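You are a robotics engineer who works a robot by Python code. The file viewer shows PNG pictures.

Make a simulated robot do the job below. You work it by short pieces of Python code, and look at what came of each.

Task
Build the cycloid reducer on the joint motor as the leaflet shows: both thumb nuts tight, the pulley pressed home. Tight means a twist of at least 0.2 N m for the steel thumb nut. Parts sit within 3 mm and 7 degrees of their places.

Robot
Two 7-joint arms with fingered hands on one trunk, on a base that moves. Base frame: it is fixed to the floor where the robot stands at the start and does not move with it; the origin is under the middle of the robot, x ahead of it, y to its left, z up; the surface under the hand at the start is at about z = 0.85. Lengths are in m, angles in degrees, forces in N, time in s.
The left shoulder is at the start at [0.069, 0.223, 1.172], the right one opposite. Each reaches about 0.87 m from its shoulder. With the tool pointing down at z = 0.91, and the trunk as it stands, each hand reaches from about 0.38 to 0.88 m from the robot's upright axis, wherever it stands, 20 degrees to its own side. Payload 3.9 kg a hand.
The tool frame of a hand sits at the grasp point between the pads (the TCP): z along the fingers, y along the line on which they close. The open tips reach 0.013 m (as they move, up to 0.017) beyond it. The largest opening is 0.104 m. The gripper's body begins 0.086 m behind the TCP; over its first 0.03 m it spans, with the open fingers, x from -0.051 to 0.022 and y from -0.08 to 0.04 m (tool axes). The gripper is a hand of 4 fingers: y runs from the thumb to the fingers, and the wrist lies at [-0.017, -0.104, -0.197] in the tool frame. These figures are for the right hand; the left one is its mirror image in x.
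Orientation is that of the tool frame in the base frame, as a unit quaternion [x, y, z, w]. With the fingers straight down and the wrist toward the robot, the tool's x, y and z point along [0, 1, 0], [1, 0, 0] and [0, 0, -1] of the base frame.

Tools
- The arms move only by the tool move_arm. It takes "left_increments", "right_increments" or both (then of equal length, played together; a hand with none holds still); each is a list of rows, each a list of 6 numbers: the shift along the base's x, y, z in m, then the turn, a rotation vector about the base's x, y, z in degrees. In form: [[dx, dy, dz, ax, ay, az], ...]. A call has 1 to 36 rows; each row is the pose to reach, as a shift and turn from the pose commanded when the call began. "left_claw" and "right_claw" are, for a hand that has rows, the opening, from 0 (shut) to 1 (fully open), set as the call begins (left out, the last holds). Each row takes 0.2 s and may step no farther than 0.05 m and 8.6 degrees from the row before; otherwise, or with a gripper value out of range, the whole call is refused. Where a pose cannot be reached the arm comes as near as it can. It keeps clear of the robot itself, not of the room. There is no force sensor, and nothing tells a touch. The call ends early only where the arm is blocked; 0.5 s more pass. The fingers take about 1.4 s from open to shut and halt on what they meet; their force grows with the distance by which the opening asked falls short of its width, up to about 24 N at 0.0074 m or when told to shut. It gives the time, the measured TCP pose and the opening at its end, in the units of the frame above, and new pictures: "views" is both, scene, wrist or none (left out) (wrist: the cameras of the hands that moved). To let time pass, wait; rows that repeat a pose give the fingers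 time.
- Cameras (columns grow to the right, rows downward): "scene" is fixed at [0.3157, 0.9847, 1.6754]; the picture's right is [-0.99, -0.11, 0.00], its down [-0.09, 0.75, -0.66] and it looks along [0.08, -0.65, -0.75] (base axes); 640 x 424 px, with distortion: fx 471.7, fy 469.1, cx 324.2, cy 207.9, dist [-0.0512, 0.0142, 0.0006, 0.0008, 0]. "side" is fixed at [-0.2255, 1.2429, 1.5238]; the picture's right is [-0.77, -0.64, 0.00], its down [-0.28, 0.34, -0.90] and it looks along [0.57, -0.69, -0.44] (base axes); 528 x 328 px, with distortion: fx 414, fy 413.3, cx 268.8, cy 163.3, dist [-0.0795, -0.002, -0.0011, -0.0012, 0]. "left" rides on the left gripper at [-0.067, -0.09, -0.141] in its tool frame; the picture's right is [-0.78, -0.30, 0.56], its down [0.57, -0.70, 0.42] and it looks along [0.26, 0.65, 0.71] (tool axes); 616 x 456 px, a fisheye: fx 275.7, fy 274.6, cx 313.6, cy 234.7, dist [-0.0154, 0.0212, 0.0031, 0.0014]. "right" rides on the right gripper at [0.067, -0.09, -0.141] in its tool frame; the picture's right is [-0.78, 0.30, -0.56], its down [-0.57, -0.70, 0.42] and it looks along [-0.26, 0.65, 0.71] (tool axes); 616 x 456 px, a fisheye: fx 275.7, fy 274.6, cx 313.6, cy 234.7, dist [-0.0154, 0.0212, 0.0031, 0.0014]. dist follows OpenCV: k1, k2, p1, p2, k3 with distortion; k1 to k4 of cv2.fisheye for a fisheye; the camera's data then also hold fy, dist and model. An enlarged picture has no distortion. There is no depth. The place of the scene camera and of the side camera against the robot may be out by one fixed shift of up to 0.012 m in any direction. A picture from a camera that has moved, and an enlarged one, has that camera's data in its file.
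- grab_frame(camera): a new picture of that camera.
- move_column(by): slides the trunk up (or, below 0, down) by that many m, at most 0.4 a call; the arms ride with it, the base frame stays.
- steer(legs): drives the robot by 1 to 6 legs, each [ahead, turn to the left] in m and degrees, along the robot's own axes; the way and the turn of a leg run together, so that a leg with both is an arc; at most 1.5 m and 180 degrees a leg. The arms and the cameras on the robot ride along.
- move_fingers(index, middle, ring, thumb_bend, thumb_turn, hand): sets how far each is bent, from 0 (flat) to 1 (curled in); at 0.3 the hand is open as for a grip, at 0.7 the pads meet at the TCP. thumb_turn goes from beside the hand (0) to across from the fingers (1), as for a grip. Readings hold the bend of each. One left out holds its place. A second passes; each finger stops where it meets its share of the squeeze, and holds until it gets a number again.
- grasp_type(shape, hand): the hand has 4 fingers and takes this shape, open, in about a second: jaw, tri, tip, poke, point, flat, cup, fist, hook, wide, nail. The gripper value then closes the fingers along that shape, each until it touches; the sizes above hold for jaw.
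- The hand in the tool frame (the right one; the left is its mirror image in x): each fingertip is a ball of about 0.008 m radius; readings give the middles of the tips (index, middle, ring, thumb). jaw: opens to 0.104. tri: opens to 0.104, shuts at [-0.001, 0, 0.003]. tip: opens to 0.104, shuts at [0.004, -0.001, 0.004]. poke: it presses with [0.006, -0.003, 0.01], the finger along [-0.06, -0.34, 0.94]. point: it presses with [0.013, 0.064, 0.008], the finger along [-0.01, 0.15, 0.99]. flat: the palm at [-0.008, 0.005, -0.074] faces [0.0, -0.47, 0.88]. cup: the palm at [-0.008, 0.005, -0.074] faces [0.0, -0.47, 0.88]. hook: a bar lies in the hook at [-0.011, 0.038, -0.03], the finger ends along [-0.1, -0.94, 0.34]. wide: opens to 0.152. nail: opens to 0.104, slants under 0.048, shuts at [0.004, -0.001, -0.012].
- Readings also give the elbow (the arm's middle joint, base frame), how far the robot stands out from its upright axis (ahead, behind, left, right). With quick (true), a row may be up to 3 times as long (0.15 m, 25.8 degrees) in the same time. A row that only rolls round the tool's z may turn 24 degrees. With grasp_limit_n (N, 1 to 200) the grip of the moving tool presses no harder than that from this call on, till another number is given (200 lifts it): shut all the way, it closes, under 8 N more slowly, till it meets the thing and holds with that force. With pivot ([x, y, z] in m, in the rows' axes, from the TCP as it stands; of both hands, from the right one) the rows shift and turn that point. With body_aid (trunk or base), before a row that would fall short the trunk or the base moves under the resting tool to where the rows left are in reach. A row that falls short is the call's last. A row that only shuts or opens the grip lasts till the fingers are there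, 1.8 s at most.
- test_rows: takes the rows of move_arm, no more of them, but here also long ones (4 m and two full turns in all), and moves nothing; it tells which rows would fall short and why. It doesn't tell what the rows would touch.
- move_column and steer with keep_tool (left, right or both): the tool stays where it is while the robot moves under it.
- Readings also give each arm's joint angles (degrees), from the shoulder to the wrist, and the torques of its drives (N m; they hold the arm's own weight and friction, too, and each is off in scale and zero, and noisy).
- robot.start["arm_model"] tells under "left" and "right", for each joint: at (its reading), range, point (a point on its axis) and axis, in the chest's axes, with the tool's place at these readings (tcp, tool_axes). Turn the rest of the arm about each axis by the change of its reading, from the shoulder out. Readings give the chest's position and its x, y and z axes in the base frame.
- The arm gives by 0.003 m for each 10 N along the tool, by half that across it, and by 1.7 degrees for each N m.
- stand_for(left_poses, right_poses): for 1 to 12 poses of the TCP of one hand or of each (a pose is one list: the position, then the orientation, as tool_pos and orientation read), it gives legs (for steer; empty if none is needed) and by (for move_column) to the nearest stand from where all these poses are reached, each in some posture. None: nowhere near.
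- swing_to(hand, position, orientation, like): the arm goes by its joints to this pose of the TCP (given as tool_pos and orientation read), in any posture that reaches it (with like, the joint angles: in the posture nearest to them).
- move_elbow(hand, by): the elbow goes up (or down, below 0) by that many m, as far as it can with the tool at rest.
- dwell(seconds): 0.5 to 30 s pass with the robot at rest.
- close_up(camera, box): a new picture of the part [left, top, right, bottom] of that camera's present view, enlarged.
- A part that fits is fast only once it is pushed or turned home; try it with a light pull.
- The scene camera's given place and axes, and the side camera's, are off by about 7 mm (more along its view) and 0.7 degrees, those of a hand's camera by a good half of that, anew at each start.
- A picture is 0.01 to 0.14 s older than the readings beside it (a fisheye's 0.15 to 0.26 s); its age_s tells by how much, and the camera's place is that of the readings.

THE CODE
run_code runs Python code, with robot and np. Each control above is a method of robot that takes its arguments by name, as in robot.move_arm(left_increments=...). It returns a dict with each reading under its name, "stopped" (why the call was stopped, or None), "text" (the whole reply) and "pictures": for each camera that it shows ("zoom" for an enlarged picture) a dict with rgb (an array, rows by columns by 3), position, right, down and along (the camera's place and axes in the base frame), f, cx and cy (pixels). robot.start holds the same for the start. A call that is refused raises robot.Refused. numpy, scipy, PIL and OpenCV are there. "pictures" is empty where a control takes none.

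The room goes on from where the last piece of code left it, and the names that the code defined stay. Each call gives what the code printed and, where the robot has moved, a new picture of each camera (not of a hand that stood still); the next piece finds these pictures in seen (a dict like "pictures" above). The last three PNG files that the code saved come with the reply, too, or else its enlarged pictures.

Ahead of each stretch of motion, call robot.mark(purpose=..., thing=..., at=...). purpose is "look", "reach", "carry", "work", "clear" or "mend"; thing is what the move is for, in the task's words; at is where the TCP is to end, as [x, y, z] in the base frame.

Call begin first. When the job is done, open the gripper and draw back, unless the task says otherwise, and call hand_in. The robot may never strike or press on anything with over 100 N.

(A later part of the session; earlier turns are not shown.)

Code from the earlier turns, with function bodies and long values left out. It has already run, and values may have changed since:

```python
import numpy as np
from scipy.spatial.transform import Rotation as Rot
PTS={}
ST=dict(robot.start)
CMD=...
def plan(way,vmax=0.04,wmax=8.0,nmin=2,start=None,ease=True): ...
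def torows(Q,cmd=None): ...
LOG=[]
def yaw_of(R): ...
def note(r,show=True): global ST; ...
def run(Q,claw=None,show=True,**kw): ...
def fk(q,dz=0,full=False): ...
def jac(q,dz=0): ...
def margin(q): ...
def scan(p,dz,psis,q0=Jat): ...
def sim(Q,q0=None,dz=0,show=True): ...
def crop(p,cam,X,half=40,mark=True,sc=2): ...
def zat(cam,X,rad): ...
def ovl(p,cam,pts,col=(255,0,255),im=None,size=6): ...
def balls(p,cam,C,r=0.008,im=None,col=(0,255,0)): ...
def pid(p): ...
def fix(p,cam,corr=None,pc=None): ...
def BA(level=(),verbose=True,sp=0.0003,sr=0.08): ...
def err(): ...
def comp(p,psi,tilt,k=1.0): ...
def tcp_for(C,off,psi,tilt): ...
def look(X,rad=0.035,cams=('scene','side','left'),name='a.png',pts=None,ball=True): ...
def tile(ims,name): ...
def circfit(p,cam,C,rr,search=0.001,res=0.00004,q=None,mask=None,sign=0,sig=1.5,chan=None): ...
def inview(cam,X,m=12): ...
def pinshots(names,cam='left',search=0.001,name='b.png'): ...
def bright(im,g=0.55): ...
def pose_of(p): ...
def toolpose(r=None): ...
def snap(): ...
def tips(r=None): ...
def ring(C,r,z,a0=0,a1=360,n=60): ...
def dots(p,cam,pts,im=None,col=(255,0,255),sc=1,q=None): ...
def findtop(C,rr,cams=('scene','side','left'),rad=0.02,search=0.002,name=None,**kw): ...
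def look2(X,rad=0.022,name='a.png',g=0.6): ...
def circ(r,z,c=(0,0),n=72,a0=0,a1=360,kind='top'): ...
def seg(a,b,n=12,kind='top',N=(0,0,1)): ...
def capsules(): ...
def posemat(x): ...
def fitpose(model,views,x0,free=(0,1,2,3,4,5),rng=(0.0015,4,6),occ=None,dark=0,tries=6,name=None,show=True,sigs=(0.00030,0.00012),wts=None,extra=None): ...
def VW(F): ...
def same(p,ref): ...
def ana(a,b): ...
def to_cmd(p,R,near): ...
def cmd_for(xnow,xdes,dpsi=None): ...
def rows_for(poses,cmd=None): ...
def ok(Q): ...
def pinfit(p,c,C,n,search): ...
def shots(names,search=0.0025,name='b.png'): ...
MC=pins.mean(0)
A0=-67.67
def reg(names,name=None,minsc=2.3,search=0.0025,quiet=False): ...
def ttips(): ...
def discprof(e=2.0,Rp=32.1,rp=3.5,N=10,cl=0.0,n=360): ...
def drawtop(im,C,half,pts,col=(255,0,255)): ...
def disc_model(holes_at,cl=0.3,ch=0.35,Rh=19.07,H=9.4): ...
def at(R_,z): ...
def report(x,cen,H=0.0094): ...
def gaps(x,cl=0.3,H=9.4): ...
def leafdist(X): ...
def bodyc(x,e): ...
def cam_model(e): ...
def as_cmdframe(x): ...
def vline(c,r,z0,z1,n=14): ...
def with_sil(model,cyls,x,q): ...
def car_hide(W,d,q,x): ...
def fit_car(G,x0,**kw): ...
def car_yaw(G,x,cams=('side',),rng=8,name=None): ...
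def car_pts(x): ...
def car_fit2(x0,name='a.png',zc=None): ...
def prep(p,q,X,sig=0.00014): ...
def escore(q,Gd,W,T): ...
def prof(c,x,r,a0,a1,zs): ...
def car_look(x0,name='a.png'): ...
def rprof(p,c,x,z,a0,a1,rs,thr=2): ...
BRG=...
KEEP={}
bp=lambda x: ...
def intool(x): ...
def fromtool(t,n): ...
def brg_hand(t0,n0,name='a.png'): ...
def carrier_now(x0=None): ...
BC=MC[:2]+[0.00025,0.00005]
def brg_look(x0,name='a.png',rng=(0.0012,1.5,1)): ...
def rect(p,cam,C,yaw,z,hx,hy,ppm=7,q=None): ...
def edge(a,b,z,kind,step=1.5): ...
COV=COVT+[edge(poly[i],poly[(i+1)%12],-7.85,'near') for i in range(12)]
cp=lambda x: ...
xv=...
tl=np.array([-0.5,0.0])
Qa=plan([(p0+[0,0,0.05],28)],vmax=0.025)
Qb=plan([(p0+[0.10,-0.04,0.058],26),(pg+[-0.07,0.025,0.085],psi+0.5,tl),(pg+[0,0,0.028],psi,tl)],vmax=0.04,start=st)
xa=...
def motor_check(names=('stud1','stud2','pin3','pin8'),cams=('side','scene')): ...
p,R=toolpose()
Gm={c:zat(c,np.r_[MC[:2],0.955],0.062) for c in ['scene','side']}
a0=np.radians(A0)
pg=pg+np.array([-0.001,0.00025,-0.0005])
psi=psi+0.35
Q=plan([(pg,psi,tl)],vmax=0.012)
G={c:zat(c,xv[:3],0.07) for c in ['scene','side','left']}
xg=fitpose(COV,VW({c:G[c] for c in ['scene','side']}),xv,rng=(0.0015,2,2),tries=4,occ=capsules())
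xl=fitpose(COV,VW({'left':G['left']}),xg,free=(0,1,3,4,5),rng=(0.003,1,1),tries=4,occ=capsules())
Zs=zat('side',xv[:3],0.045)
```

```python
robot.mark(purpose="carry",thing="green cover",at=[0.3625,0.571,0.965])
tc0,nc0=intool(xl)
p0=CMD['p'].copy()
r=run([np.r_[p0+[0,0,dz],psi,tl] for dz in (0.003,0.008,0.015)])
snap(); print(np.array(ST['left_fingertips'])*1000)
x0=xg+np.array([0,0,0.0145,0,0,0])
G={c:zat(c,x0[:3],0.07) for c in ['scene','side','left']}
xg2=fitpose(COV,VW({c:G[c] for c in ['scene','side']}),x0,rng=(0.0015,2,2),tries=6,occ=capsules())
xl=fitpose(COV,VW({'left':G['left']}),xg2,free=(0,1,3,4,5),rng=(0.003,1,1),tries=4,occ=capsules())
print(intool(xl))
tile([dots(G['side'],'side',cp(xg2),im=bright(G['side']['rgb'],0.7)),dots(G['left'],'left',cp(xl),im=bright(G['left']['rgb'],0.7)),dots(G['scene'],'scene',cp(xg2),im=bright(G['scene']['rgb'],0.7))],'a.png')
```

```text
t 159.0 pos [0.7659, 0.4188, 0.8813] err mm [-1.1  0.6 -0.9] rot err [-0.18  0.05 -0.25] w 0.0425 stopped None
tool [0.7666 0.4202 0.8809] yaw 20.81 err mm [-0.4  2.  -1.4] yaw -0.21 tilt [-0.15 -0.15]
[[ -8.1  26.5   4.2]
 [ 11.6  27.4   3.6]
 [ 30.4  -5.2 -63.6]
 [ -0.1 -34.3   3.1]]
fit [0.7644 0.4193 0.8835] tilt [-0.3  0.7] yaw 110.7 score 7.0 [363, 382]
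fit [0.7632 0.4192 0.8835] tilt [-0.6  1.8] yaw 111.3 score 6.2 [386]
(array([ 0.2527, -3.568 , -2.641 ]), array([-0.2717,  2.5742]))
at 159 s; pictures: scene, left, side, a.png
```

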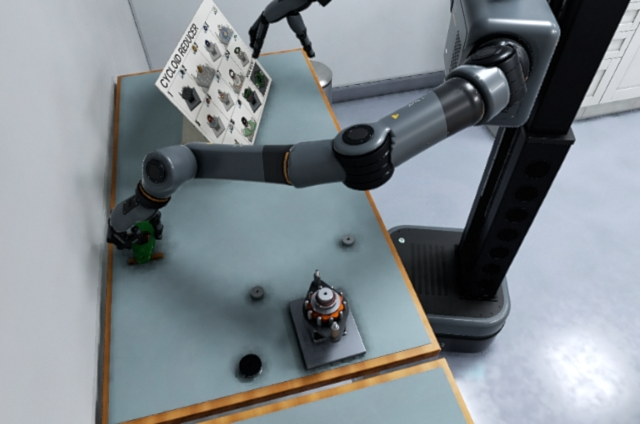

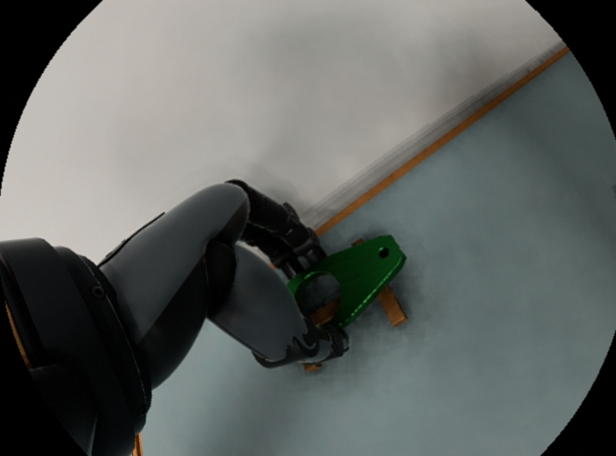

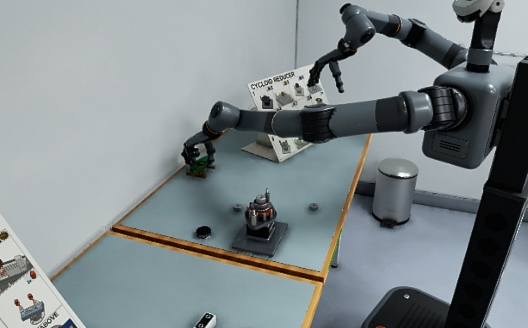

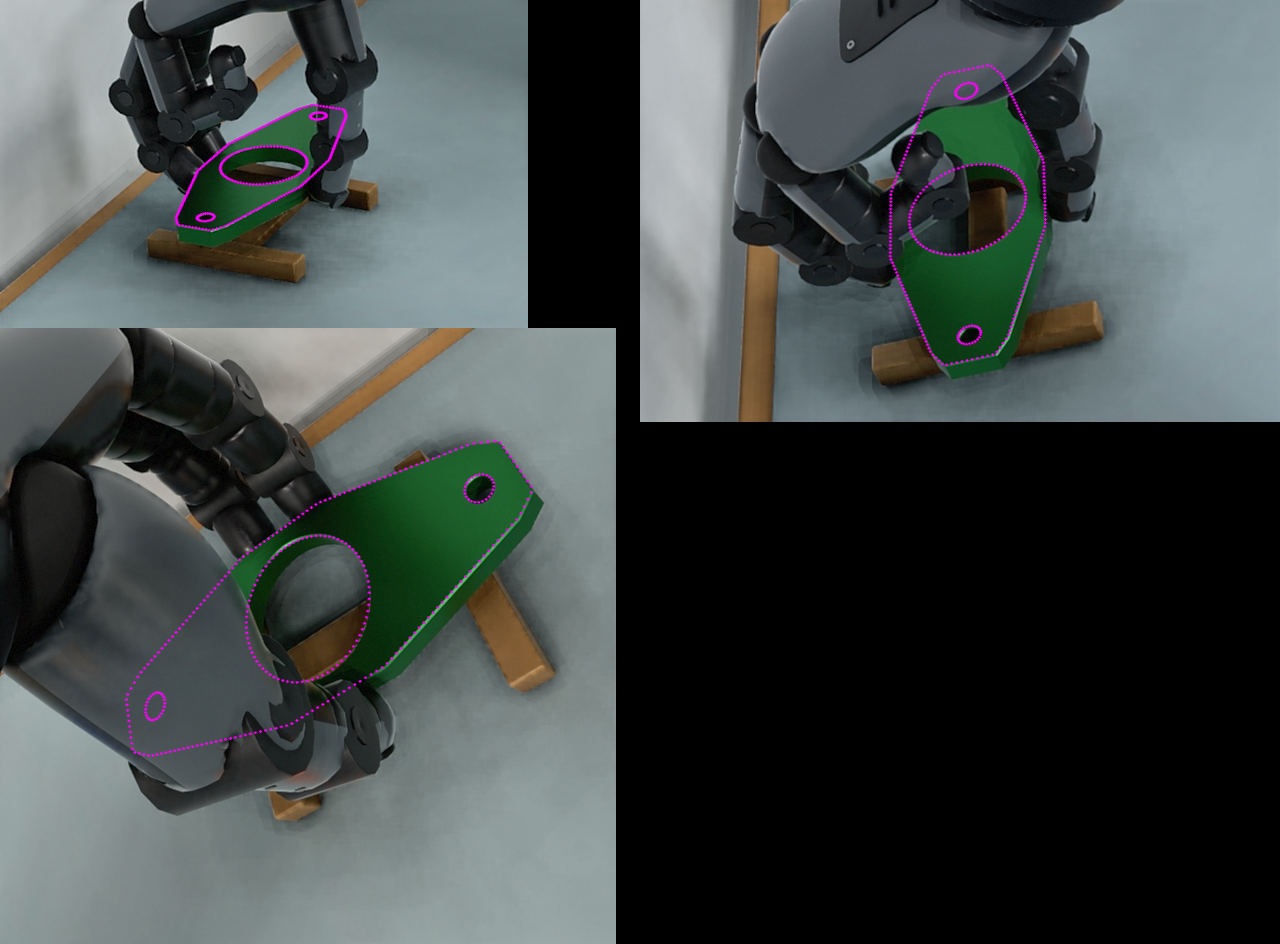

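```python
xn=xg2.copy(); xn[3:5]=[-0.4,0.7]; xn[5]=110.8
YC=A0+180
xdes=np.r_[MC[:2],0.9835,0,0,YC]
ph,psi2,tl2=cmd_for(xn,xdes); ph=ph+[-0.0003,-0.0008,-0.001]; print(ph,psi2,tl2)
p0=CMD['p'].copy()
Q=plan([(p0+[-0.03,0.012,0.04],psi),([0.60,0.482,0.985],psi+0.6,(tl+tl2)/2),([0.44,0.542,1.008],psi2,tl2),(ph+[0.006,-0.002,0.021],psi2,tl2),(ph+[0,0,0.008],psi2,tl2),(ph,psi2,tl2)],vmax=0.032)
print(np.round(Q[:,:3],3).tolist())
assert ok(Q)
psi,tl=psi2,tl2
r=run(Q)
snap()
print(np.array(ST['left_fingertips'])*1000)
reg(['pin0','pin1','pin2','pin3','pin4','nutA','nutB'],search=0.0028)
def cov_look(x0,name='a.png',rng=(0.0015,1.5,1.5)):
    G={c:zat(c,x0[:3]-[0,0,0.008],0.068 if c!='side' else 0.05) for c in ['scene','side','left']}
    for cams in (['left'],['side','scene'],['side','left','scene']):
        xa=fitpose(COV,VW({c:G[c] for c in cams}),x0,rng=rng,tries=5,occ=capsules(),show=False,sigs=(0.0004,0.00018)); report(xa,MC[:2],0.008)
        R=posemat(xa); print('   yaw %.2f'%(xa[5]-YC),'holes',[np.round((xa[:3]+R@[s*0.053,0,-0.008]-PTS[n])*1000,2) for s,n in ((-1,'stud1'),(1,'stud2'))])
    tile([dots(G[c],c,cp(xa),im=bright(G[c]['rgb'],0.7)) for c in G],name); return xa,G
xa,G=cov_look(xdes)
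```

```text
[0.3621 0.5704 0.9813] 22.551662029976338 [-1.2969  0.1223]
[[0.759, 0.421, 0.895], [0.743, 0.428, 0.916], [0.72, 0.437, 0.935], [0.694, 0.447, 0.95], [0.667, 0.457, 0.963], [0.64, 0.467, 0.974], [0.611, 0.478, 0.982], [0.582, 0.489, 0.989], [0.553, 0.5, 0.995], [0.524, 0.51, 1.0], [0.495, 0.521, 1.004], [0.466, 0.532, 1.007], [0.436, 0.543, 1.008], [0.407, 0.554, 1.007], [0.377, 0.565, 1.004], [0.362, 0.57, 0.992], [0.362, 0.57, 0.981]]
17 rows: every row is in reach
t 163.0 pos [0.3607, 0.5709, 0.9796] err mm [-1.4  0.5 -1.7] rot err [-0.19  0.33 -0.28] w 0.042 stopped None
tool [0.3599 0.5716 0.9788] yaw 22.40 err mm [-2.2  1.2 -2.5] yaw -0.15 tilt [ 0.03 -0.17]
[[ -8.1  26.5   4.2]
 [ 11.6  27.4   3.6]
 [ 30.4  -5.2 -63.6]
 [ -0.1 -34.3   3.1]]
pin0 [-1.66 -1.13] s 0.5 | pin1 [-1.56 -2.02] s 2.7 | pin2 [-1.66 -2.05] s 2.7 | pin3 [2.83 2.65] s 1.4 | pin4 [0.32 0.4 ] s 1.2 | nutA [-1.26 -1.25] s 4.1 | nutB [-1.1  -1.69] s 4.0 | 
reg [-0.06  0.18 -0.01] [1.56 1.78 0.51] res [0.7 1.1 0.2 0.7]
top [-1.88  0.13 32.2 ] tilt 1.4 low side 27 bottom [-2.06  0.04 24.2 ]
   yaw 0.52 holes [array([-1.8 ,  0.4 ,  2.96]), array([-2.41,  0.21,  2.8 ])]
top [-1.77 -0.03 32.24] tilt 0.7 low side 32 bottom [-1.85 -0.09 24.24]
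   yaw 0.06 holes [array([-1.99,  0.11,  3.01]), array([-1.82,  0.25,  2.82])]
top [-1.77  0.05 32.27] tilt 1.4 low side 35 bottom [-1.94 -0.06 24.28]
   yaw 0.22 holes [array([-1.94,  0.19,  3.22]), array([-2.03,  0.22,  2.7 ])]
at 163 s; pictures: scene, left, side, a.png
```

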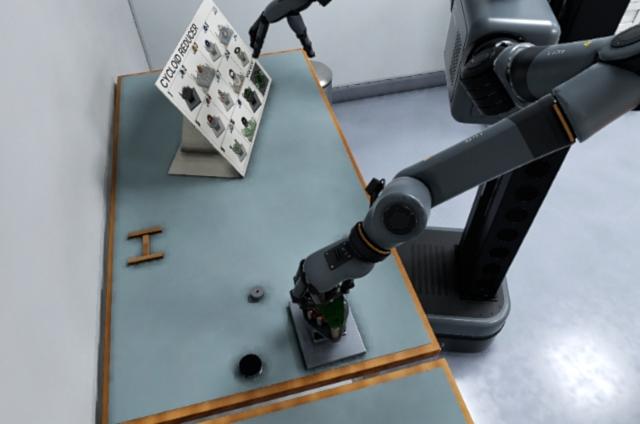

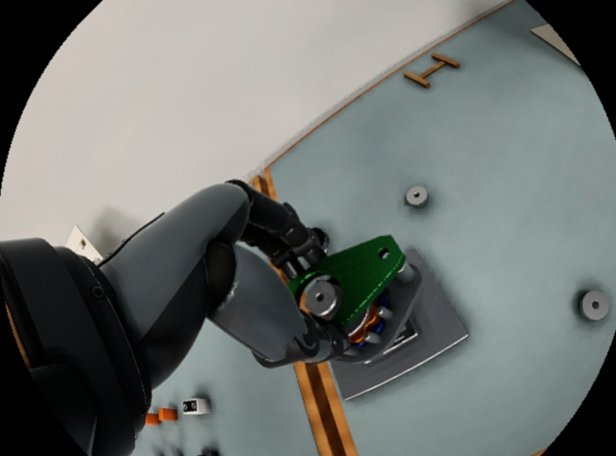

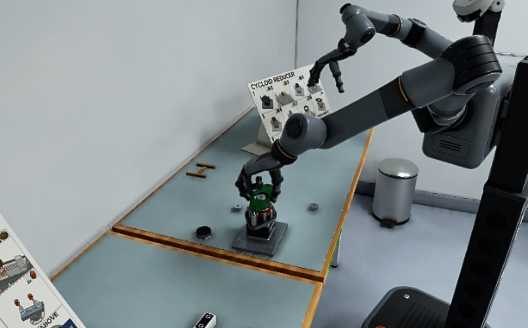

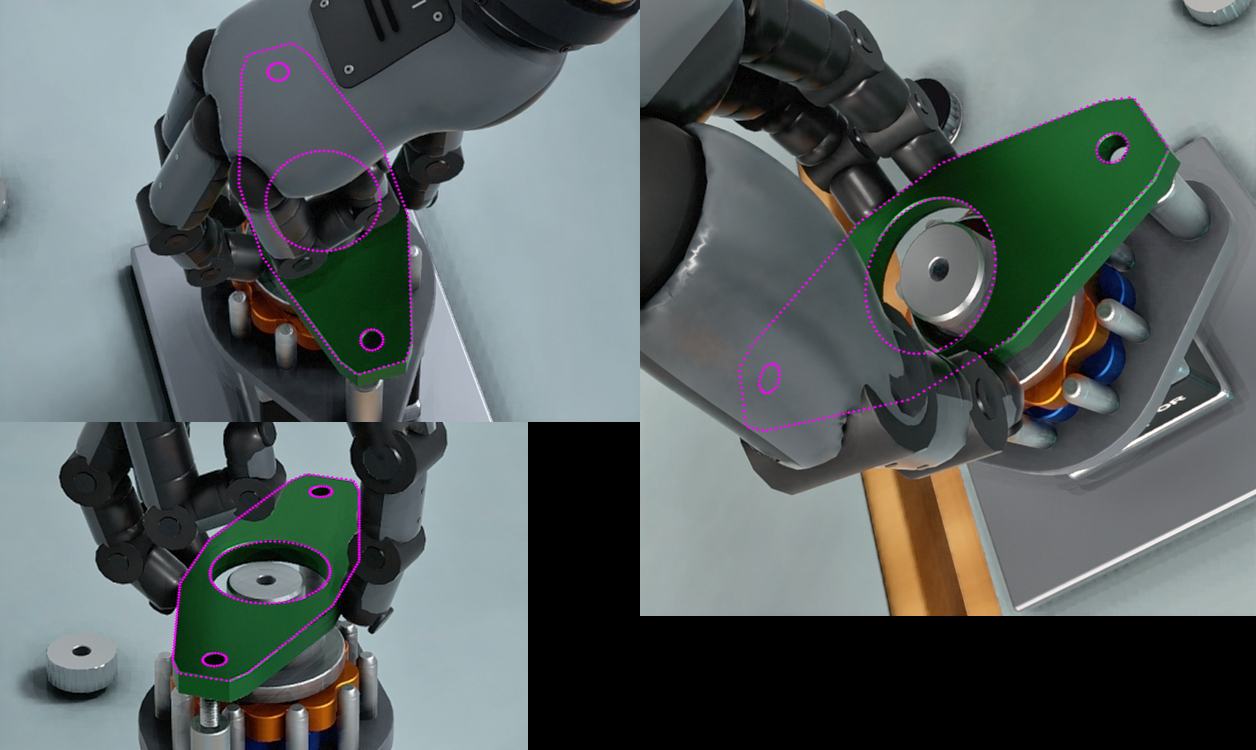

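```python
xn=np.r_[MC[0]-0.0018,MC[1]+0.00005,0.98175,-0.55,0.9,YC+0.2]
xdes=np.r_[MC[:2],0.9795,0,0,YC]
c=cmd_for(xn,xdes); print(c)
Q=plan([c],vmax=0.002); r=run(Q); psi,tl=c[1],c[2]
snap()
reg(['pin1','pin2','nutA','nutB'],search=0.0028)
xa,G=cov_look(xdes,rng=(0.001,1,1))
```

```text
(array([0.3639, 0.5703, 0.9791]), 22.35093164779045, array([-2.339,  0.285]))
t 163.7 pos [0.3619, 0.5702, 0.9778] err mm [-2.  -0.1 -1.3] rot err [-0.13  0.28 -0.59] w 0.042 stopped None
tool [0.3639 0.5715 0.9776] yaw 21.90 err mm [ 0.   1.1 -1.5] yaw -0.45 tilt [ 0.06 -0.14]
pin1 [ 0.82 -1.47] s 2.7 | pin2 [-2.09  1.51] s 2.6 | nutA [ 0.85 -0.27] s 4.0 | nutB [ 0.93 -1.17] s 3.9 | 
reg [-0.11  0.1   0.06] [-1.05  1.17  0.84] res [ 0.4 45.2  0.4  0.8]
top [-0.42 -0.67 31.09] tilt 0.4 low side -14 bottom [-0.48 -0.66 23.09]
   yaw 0.26 holes [array([-0.45, -0.39,  1.51]), array([-0.61, -0.39,  2.03])]
top [ 0.23 -0.53 30.48] tilt 0.4 low side -141 bottom [ 0.27 -0.5  22.48]
   yaw -0.38 holes [array([-0.25, -0.46,  1.03]), array([ 0.69, -0.01,  1.29])]
top [ 0.06 -0.43 30.62] tilt 0.2 low side -70 bottom [ 0.05 -0.41 22.62]
   yaw -0.18 holes [array([-0.29, -0.3 ,  1.13]), array([0.3 , 0.01, 1.49])]
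at 164 s; pictures: scene, side, a.png
```

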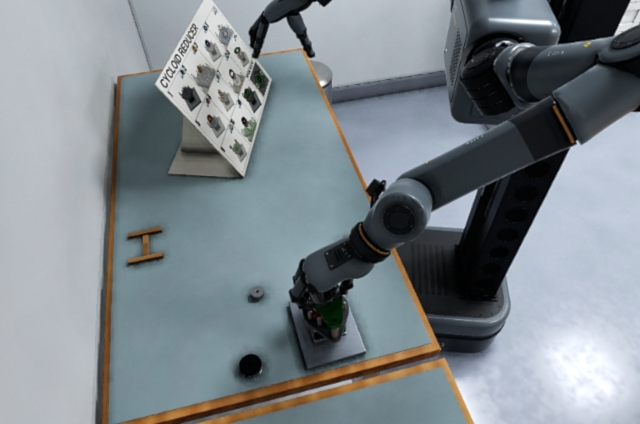

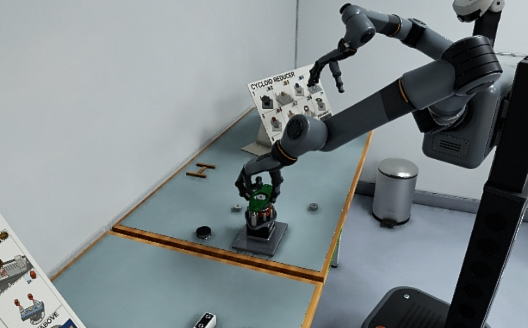

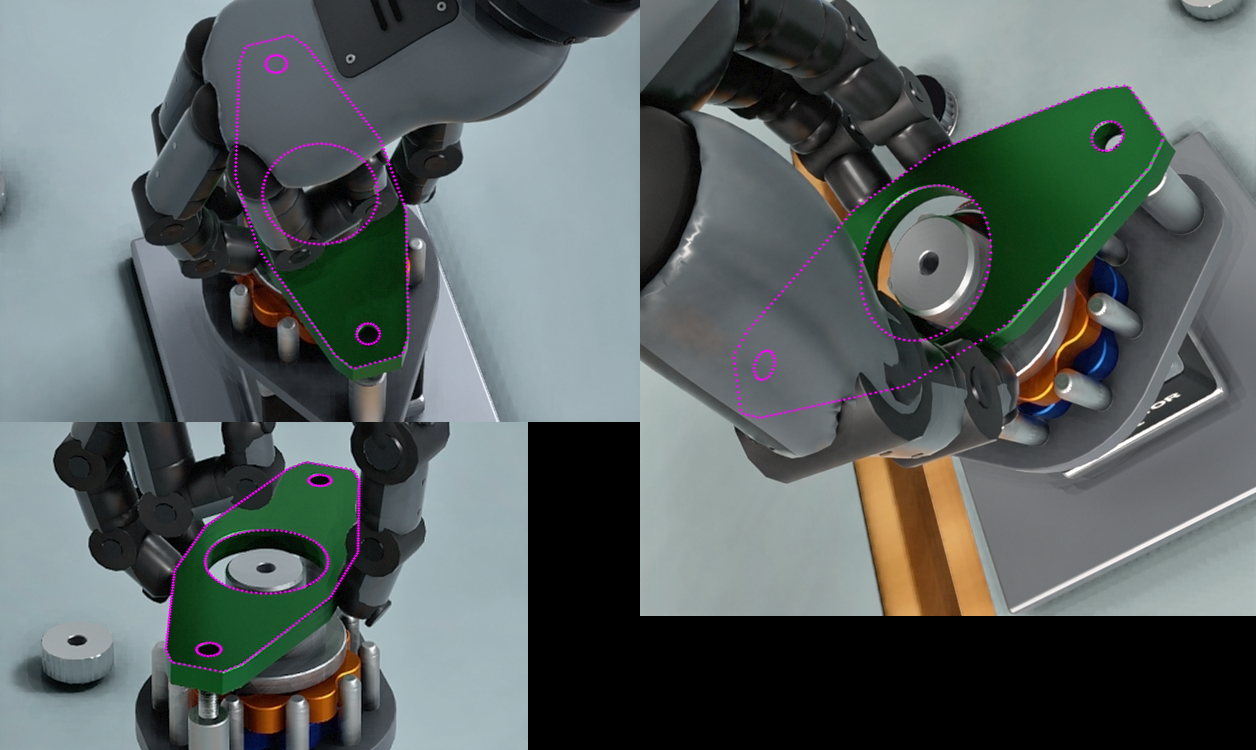

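```python
p0=CMD['p'].copy(); psi=psi+0.15
r=run([np.r_[p0+[0,0.0004,dz],psi,tl] for dz in (-0.001,-0.0025,-0.0045,-0.007)])
snap(); print(np.array(ST['left_fingertips'])*1000)
reg(['pin1','pin2','nutA','nutB'],search=0.0022)
xa,G=cov_look(np.r_[MC[:2],0.973,0,0,YC],rng=(0.001,1.5,1))
```

```text
t 165.0 pos [0.3618, 0.571, 0.9706] err mm [-2.1  0.3 -1.5] rot err [-0.3   0.24 -0.23] w 0.0416 stopped None
tool [0.3613 0.5717 0.9702] yaw 22.49 err mm [-2.6  1.  -1.9] yaw -0.00 tilt [0.22 0.02]
[[ -8.1  26.5   4.2]
 [ 11.6  27.4   3.6]
 [ 30.4  -5.2 -63.6]
 [ -1.3 -34.1   2.8]]
pin1 [-1.71 -2.12] s 2.6 | pin2 [-1.75 -2.2 ] s 2.6 | nutA [-1.07 -1.01] s 4.0 | nutB [-1.81 -1.3 ] s 3.9 | 
reg [-0.06  0.09 -0.12] [1.53 1.57 1.02] res [0.6 0.9 0.1 0.4]
top [-0.43 -0.42 24.  ] tilt 1.0 low side -8 bottom [-0.57 -0.4  16.  ]
   yaw 0.93 holes [array([ 0.03,  0.11, -5.85]), array([-1.27, -0.37, -4.8 ])]
top [ 0.08 -0.19 23.44] tilt 1.0 low side -94 bottom [ 0.09 -0.05 15.44]
   yaw 0.15 holes [array([ 0.03,  0.19, -6.75]), array([ 0.06,  0.25, -5.01])]
top [ 0.24 -0.17 23.31] tilt 0.9 low side -35 bottom [ 0.14 -0.1  15.31]
   yaw 0.44 holes [array([ 0.32,  0.24, -6.73]), array([-0.15,  0.1 , -5.29])]
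at 165 s; pictures: scene, left, side, a.png
```

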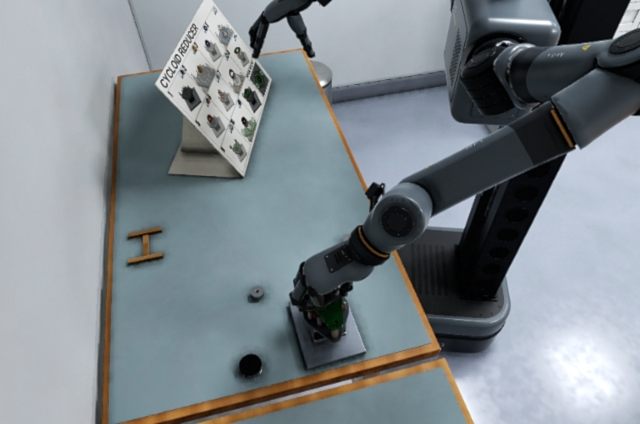

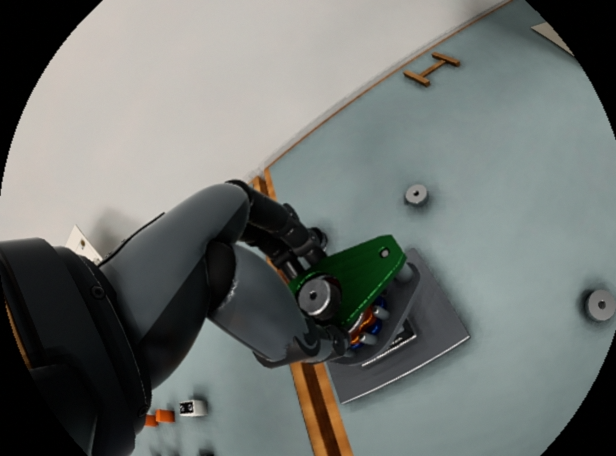

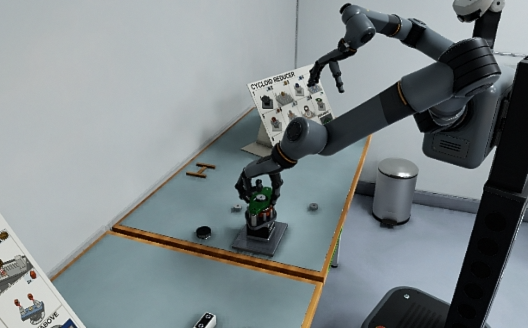

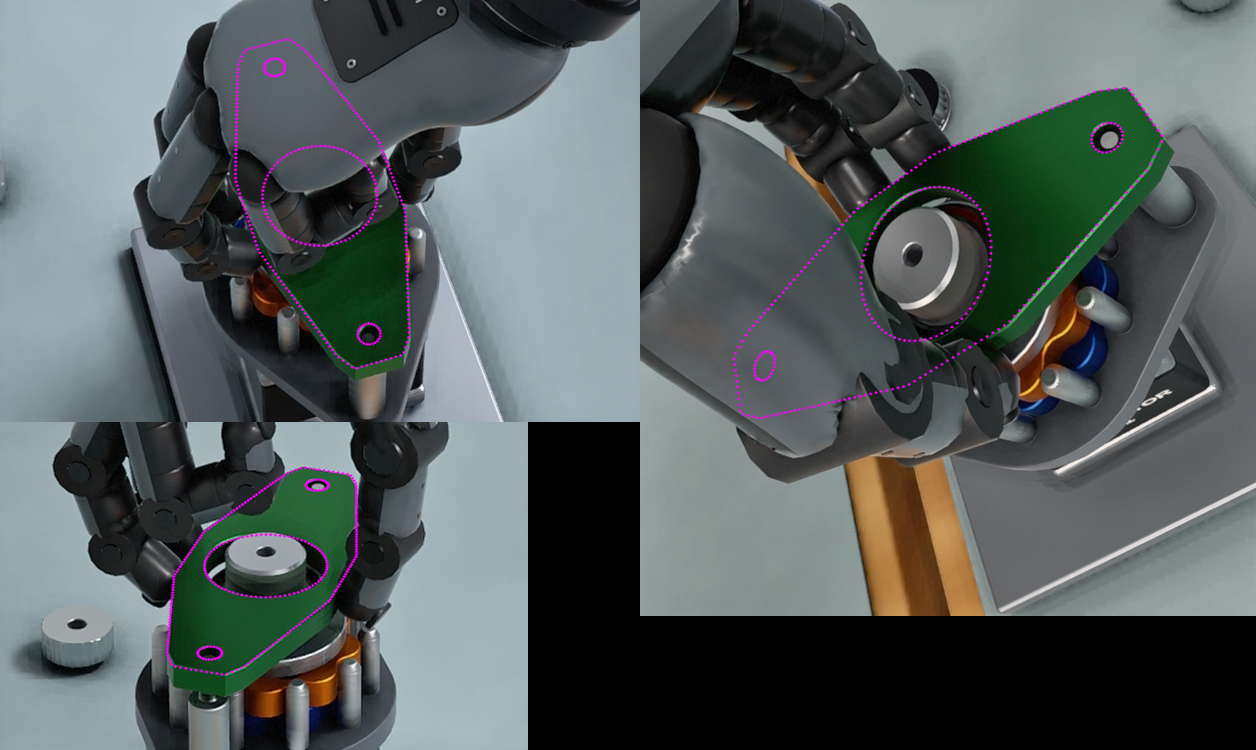

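```python
p0=CMD['p'].copy()
r=run([np.r_[p0+[0,0.0001,dz],psi,tl] for dz in (-0.0015,-0.0035,-0.0055,-0.0072)])
snap(); print(np.array(ST['left_fingertips'])*1000)
reg(['pin1','pin2','stud1','nutA','nutB'],search=0.0025)
xa,G=cov_look(np.r_[MC[:2],0.966,0,0,YC],rng=(0.001,1.5,1))
```

```text
t 166.0 pos [0.3627, 0.5709, 0.9642] err mm [-1.2  0.1 -0.7] rot err [-0.23  0.34 -0.23] w 0.0416 stopped None
tool [0.3634 0.5729 0.9648] yaw 22.32 err mm [-0.4  2.1 -0.1] yaw -0.18 tilt [ 0.12 -0.11]
[[ -8.1  26.5   4.2]
 [ 11.6  27.4   3.6]
 [ 30.4  -5.2 -63.6]
 [  1.  -33.9   3.5]]
pin1 [-2.9  -2.09] s 2.8 | pin2 [-2.33  2.27] s 2.8 | stud1 [0.2  0.17] s 5.7 | nutB [0.74 0.16] s 3.8 | 
reg [-1.07 -0.27  0.21] [ 3.71  2.49 -7.93] res [36.3  0.8  0.6  0.4]
top [ 2.16  0.73 12.42] tilt 3.9 low side -79 bottom [2.06 1.27 4.44]
   yaw 3.23 holes [array([  4.58,   2.77, -20.43]), array([ -0.55,   0.3 , -13.33])]
top [ 0.46 -0.46 16.34] tilt 0.6 low side -85 bottom [ 0.45 -0.37  8.34]
   yaw 0.58 holes [array([  0.76,   0.01, -13.52]), array([  0.05,  -0.22, -12.43])]
top [ 0.49 -0.31 16.2 ] tilt 1.3 low side 5 bottom [ 0.31 -0.32  8.2 ]
   yaw 0.46 holes [array([  0.51,   0.01, -13.49]), array([  0.01,  -0.13, -12.74])]
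at 166 s; pictures: scene, left, side, a.png
```

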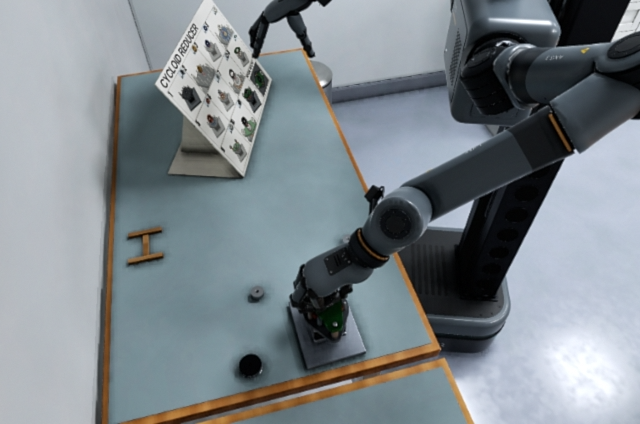

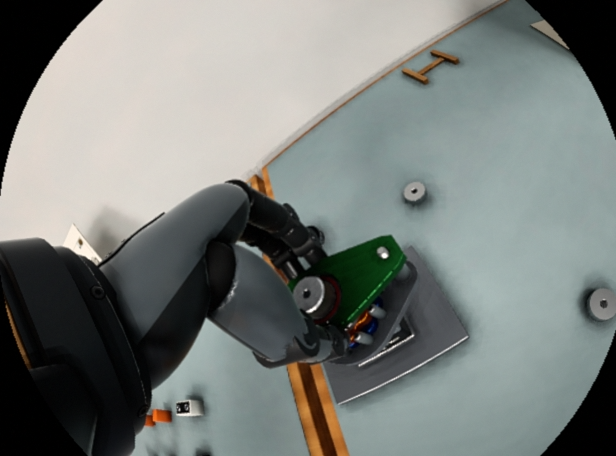

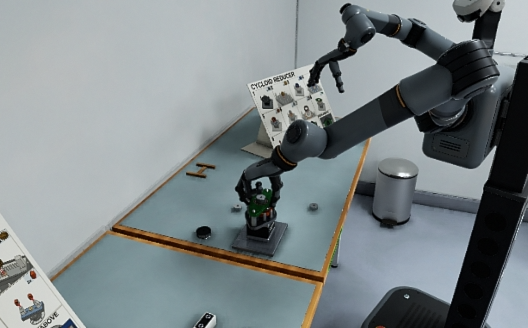

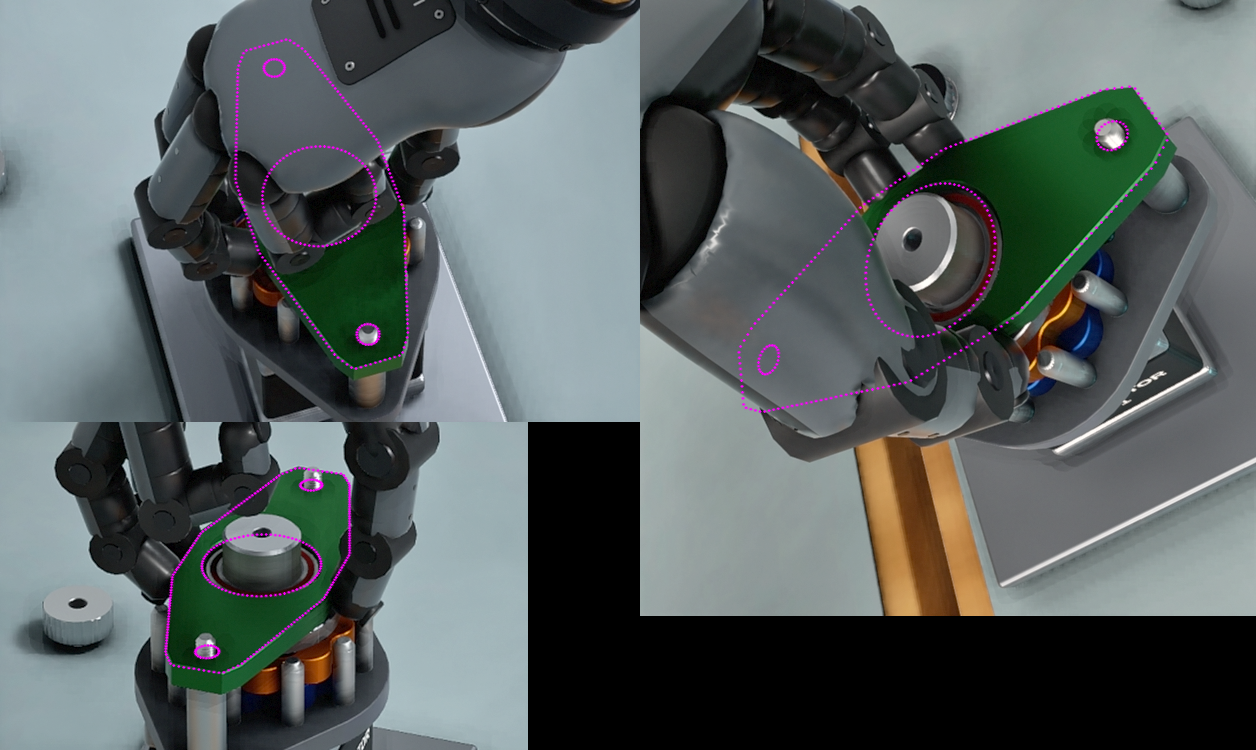

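```python
print(ST["left joints allow a turn about the tool's z of"], ST['left_joint angles'], ST['left_elbow'])
print([(j['range']) for j in robot.start['arm_model']['left']['joints']] if 'joints' in robot.start['arm_model']['left'] else robot.start['arm_model']['left'])
Gn={('B',c):zat(c,PTS['nutB']-[0,0,0.006],0.02) for c in ['side']}
Gn[('A','side')]=zat('side',PTS['nutA']-[0,0,0.006],0.02)
tile([bright(g['rgb'],0.7) for g in list(Gn.values())+[KEEP['nutB_l1']]],'a.png')
```

```text
[0.0, -130.0] [51.6, 143.2, -91.6, 132.0, 67.8, -16.0, 49.9] [-0.0273, 0.4357, 1.3347]
{'at': [-2.83, 81.13, 51.76, 119.59, 90.32, -103.32, 22.62], 'range': [[-66.0, 170.0], [-23.0, 147.0], [-147.0, 147.0], [2.0, 144.0], [-164.0, 164.0], [-115.0, 115.0], [-172.0, 172.0]], 'point': [[0.0698, 0.1533, 0.0001], [0.0688, 0.2228, 0.0001], [0.0669, 0.3085, -0.0132], [0.082, 0.5124, -0.022], [0.1541, 0.4991, 0.064], [0.3071, 0.4691, 0.2462], [0.3402, 0.469, 0.2023]], 'axis': [[0.0, -0.9553, -0.2957], [0.9988, 0.0146, -0.047], [0.0216, -0.9879, 0.1536], [0.7572, -0.0841, -0.6478], [-0.5784, 0.3746, -0.7247], [-0.3078, -0.9229, -0.2313], [-0.6019, 0.0006, 0.7986]], 'slides': [False, False, False, False, False, False, False], 'tcp': [0.4116, 0.4521, 0.0497], 'tool_axes': [[0.0007, 1.0, -0.0002], [1.0, -0.0007, 0.0001], [0.0001, -0.0002, -1.0]]}
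at 166 s; pictures: a.png
```

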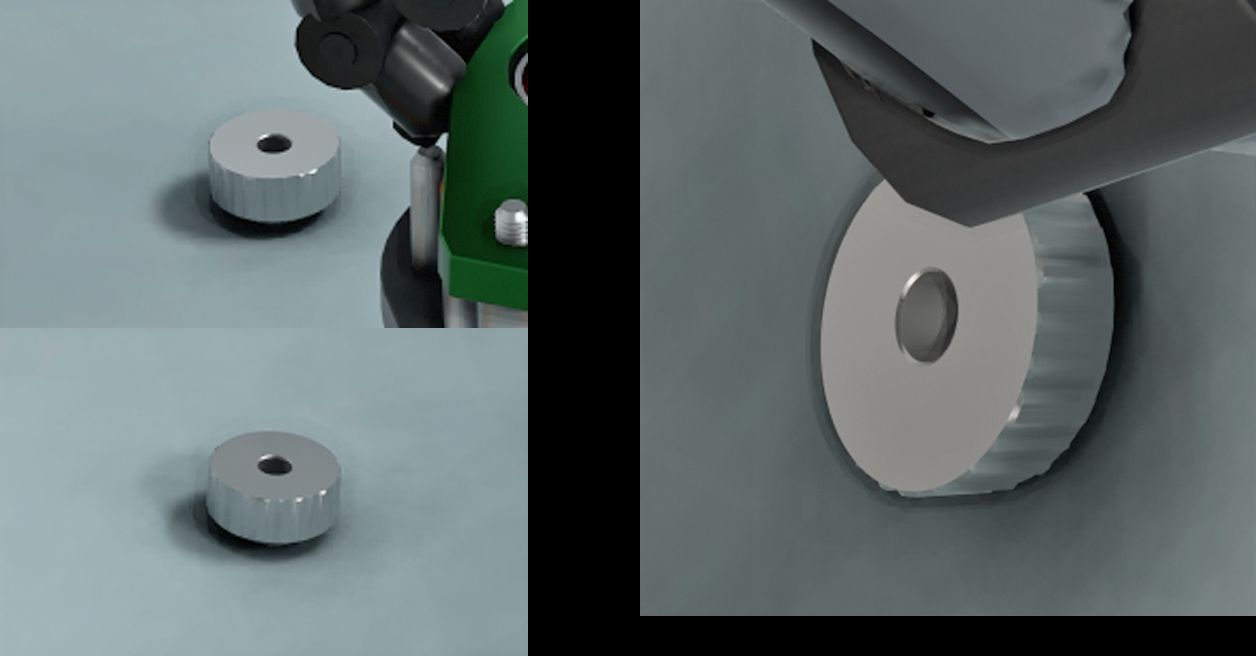

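```python
def path_rot(p,a,b,step=8.0): 
    n=int(np.ceil(abs(b-a)/step)); return np.array([np.r_[p,a+(b-a)*(i+1)/n,0,0] for i in range(n)])
for n in ('stud1','stud2'):
    p=PTS[n]+[0,0,0.012]
    for end in (175,-150):
        Q=np.array([np.r_[CMD['p']+[0,0,0.04],22,0,0],np.r_[p,22,0,0]]+list(path_rot(p,22,end,6)))
        r=robot.test_rows(left_increments=torows(Q)); print(n,end,r['text'][:420].replace('\n',' / '))
print(ST.get('chest'),ST.get('trunk travel left (down, up)'))
q0=np.array(ST['left_joint angles'])
```

```text
stud1 175 left hand would fall short: row 25, 26, 27, 28 (row 25: joint 7 at its end (1 is at the shoulder); short by 0.001 m and 6.0 degrees; another posture of the arm reaches the last pose; with body_aid the robot looks for a place from which the rows are in reach) / left fingertips at the last pose, as now bent (base frame): [[0.353, 0.535, 0.978], [0.351, 0.515, 0.978], [0.381, 0.493, 1.046], [0.413, 0.52, 0.979]]
stud1 -150 every row is in reach / left fingertips at the last pose, as now bent (base frame): [[0.351, 0.518, 0.978], [0.361, 0.5, 0.978], [0.398, 0.499, 1.046], [0.409, 0.54, 0.979]]
stud2 175 every row is in reach / left fingertips at the last pose, as now bent (base frame): [[0.312, 0.633, 0.978], [0.311, 0.613, 0.978], [0.34, 0.591, 1.046], [0.372, 0.618, 0.979]]
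stud2 -150 every row is in reach / left fingertips at the last pose, as now bent (base frame): [[0.311, 0.616, 0.978], [0.32, 0.598, 0.978], [0.358, 0.597, 1.046], [0.368, 0.638, 0.979]]
None [-0.621, 0.319]
at 166 s; pictures: scene, side
```

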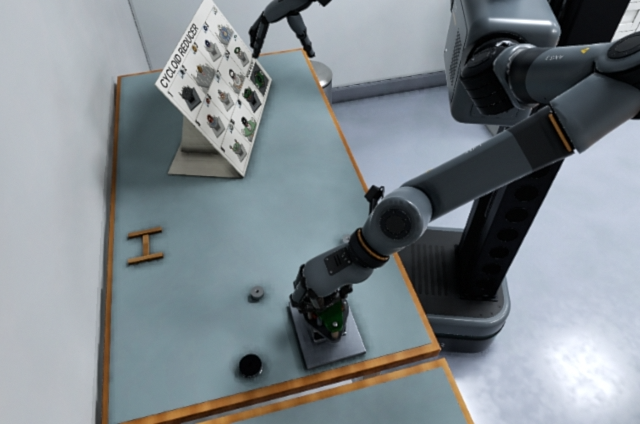

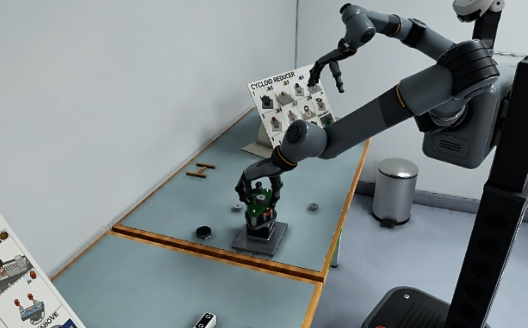

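```python
pp,RR=fk(q0); print(pp,CMD['p'],[ (k,ST[k]) for k in ST if 'chest' in k or 'trunk' in k])
dz=CMD['p'][2]-pp[2]
for n in ('stud1','stud2'):
    p=PTS[n]+[0,0,0.012]; print(n)
    out=scan(p,dz,np.arange(-150,151,30)+0.0,q0=q0)
    for k in sorted(out):
        q,e=out[k]; P=fk(q,dz,True)[2]; print('  %5.0f'%k,np.round(q).astype(int),'%.4f'%e,'elbow',np.round(P[3],2))
print([ (round(r_['time']),np.round(r_['left_joint angles']).astype(int).tolist(),round(yaw_of(Rot.from_quat(r_['left_orientation']).as_matrix()))) for r_ in LOG[-40::4] if 'left_joint angles' in r_])
```

```text
[0.3614 0.5705 0.9665] [0.3639 0.5708 0.9649] [('trunk travel left (down, up)', [-0.621, 0.319]), ('chest position', [-0.0001, 0.0001, 1.1696]), ('chest axes', [[1.0, 0.0, -0.0001], [0.0, 1.0, -0.0001], [0.0001, 0.0001, 1.0]])]
stud1
   -150 [  86  102  -97   91  127 -109 -146] 0.0000 elbow [0.14 0.49 1.27]
   -120 [  85  106  -98   87  138 -100 -125] 0.0000 elbow [0.13 0.49 1.27]
    -90 [  89  114 -102   91  144  -87 -104] 0.0000 elbow [0.08 0.5  1.27]
    -60 [  91  125 -104  101  141  -70  -79] 0.0000 elbow [0.03 0.49 1.27]
    -30 [ 82 135 -97 116 133 -49 -50] 0.0000 elbow [-0.02  0.47  1.28]
      0 [ 61 141 -85 131 110 -27  -2] 0.0000 elbow [-0.03  0.44  1.32]
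     30 [ 54 143 -86 139  61 -30  68] 0.0000 elbow [-0.03  0.44  1.34]
     60 [ 60 136 -87 141  55 -58 100] 0.0000 elbow [-0.01  0.46  1.31]
     90 [ 61 125 -80 137  66 -83 125] 0.0000 elbow [0.04 0.48 1.3 ]
    120 [  61  114  -74  127   81 -101  149] 0.0000 elbow [0.09 0.49 1.28]
    150 [  68  106  -77  114   97 -111  172] 0.0000 elbow [0.12 0.5  1.26]
stud2
   -150 [  81  103  -98   78  121 -112 -163] 0.0000 elbow [0.14 0.5  1.26]
   -120 [  81  104 -100   69  136 -108 -142] 0.0000 elbow [0.13 0.5  1.26]
    -90 [  86  110 -106   69  146  -97 -120] 0.0000 elbow [0.1  0.5  1.27]
    -60 [  94  121 -111   80  145  -81  -94] 0.0000 elbow [0.05 0.49 1.26]
    -30 [  89  133 -105   95  139  -61  -66] 0.0000 elbow [-0.01  0.48  1.27]
      0 [ 70 140 -95 112 129 -37 -31] 0.0000 elbow [-0.04  0.45  1.3 ]
     30 [ 40 145 -82 126  90 -16  39] 0.0000 elbow [-0.01  0.42  1.36]
     60 [ 51 142 -87 130  60 -40  89] 0.0000 elbow [-0.02  0.44  1.34]
     90 [ 55 134 -83 129  65 -67 113] 0.0000 elbow [0.   0.46 1.32]
    120 [ 54 123 -76 120  78 -88 135] 0.0000 elbow [0.05 0.48 1.3 ]
    150 [  53  114  -71  107   92 -103  156] 0.0000 elbow [0.09 0.49 1.27]
[(103, [52, 141, -86, 127, 109, -18, 5], 11), (106, [54, 141, -86, 126, 111, -20, 2], 11), (116, [58, 145, -85, 129, 102, -26, 15], 15), (122, [59, 142, -90, 128, 102, -21, 6], 9), (128, [47, 100, -78, 114, 43, -34, 75], 15), (136, [45, 107, -83, 100, 57, -24, 68], 29), (140, [43, 106, -83, 100, 54, -23, 71], 29), (147, [55, 141, -96, 132, 60, -22, 62], 29), (154, [65, 57, -71, 59, 62, -49, 48], 20), (163, [50, 145, -86, 132, 81, -19, 40], 22)]
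at 166 s; pictures: none, as the robot has not moved
```

```python
NUT=[circ(3.45,0,n=30),circ(12.8,0,n=90),circ(12.9,-9.8,n=90,kind='near')]
npts=lambda x:np.concatenate([m['P'] for m in NUT[:2]])@posemat(x).T+x[:3]
xn=fitpose(NUT,[(Gn[('B','side')],fix(Gn[('B','side')],'side'))]+VW({'scene':zat('scene',PTS['nutB']-[0,0,0.005],0.02)}),np.r_[PTS['nutB'],0,0,0],free=(0,1,2),rng=(0.0008,1,1),tries=4)
psi=42.0; tl=np.array([-0.5,0.0])
pg=tcp_for(xn[:3],(0.001,0.0,0),psi,(0,0))+np.array([0.0008,-0.0012,0]); pg[2]=0.8648
p0=CMD['p'].copy()
Q=plan([(p0+[0,0,0.03],CMD['psi']),(p0+[0.045,-0.018,0.036],27,tl),(pg+[-0.02,0.008,0.075],39,tl),(pg+[0,0,0.024],psi,tl)],vmax=0.032)
print(np.round(Q[:,:4],3).tolist()); assert ok(np.r_[Q,[np.r_[pg,psi,tl]]])
robot.mark(purpose="clear",thing="green cover",at=[float(v) for v in p0+[0,0,0.03]])
r=run([np.r_[CMD['p'],CMD['psi'],CMD['tilt']]],claw=0.57)
robot.mark(purpose="reach",thing="thumb nut",at=[float(v) for v in pg])
r=run(Q)
snap()
print(np.array(ST['left_fingertips'])*1000)
Gc={c:zat(c,np.r_[MC[:2],0.962],0.066 if c=='scene' else 0.05) for c in ['scene','side']}
xcov=fitpose(COV,VW(Gc),np.r_[MC[:2],0.9655,0,0,YC],rng=(0.001,1,1),tries=5,sigs=(0.0004,0.00018)); report(xcov,MC[:2],0.008)
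Gl=zat('left',xn[:3],0.03)
xl=fitpose(NUT,VW({'left':Gl}),xn,free=(0,1),rng=(0.003,1,1),tries=4,occ=capsules()); print(intool(xl))
tile([dots(Gc[c],c,cp(xcov),im=bright(Gc[c]['rgb'],0.7)) for c in Gc]+[dots(Gl,'left',npts(xl),im=bright(Gl['rgb'],0.7))],'a.png')
```

```text
fit [0.5008 0.5132 0.8647] tilt [0. 0.] yaw 0.0 score 7.0 [163, 161]
[[0.364, 0.571, 0.979, 22.501], [0.371, 0.568, 0.998, 23.155], [0.397, 0.558, 1.001, 25.722], [0.423, 0.546, 0.998, 28.985], [0.446, 0.536, 0.984, 32.612], [0.464, 0.527, 0.964, 35.953], [0.481, 0.52, 0.942, 38.768], [0.494, 0.515, 0.917, 40.724], [0.5, 0.512, 0.898, 41.66], [0.502, 0.511, 0.889, 42.0]]
11 rows: every row is in reach
t 167.3 pos [0.3627, 0.5711, 0.9645] err mm [-1.2  0.3 -0.4] rot err [-0.23  0.34 -0.23] w 0.0597 stopped None
t 169.8 pos [0.5027, 0.5096, 0.8886] err mm [ 0.5 -1.6 -0.2] rot err [-0.46 -0.2  -0.26] w 0.0595 stopped None
tool [0.502  0.5104 0.8882] yaw 41.77 err mm [-0.2 -0.8 -0.6] yaw -0.23 tilt [-0.12 -0.48]
[[ -9.4  36.9   3.9]
 [ 10.7  36.2   3.9]
 [ 29.9  -7.1 -54.3]
 [ -0.5 -39.2   3.1]]
fit [0.3604 0.572  0.9653] tilt [-0.1  1. ] yaw 112.7 score 10.6 [381, 381]
top [ 0.71 -0.25 15.84] tilt 1.0 low side 3 bottom [ 0.58 -0.26  7.84]
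fit [0.5    0.5109 0.8647] tilt [0. 0.] yaw 0.0 score 7.5 [159]
(array([ 1.9682, -1.4257, 23.4875]), array([-0.4757,  0.6214]))
at 170 s; pictures: scene, left, side, a.png
```

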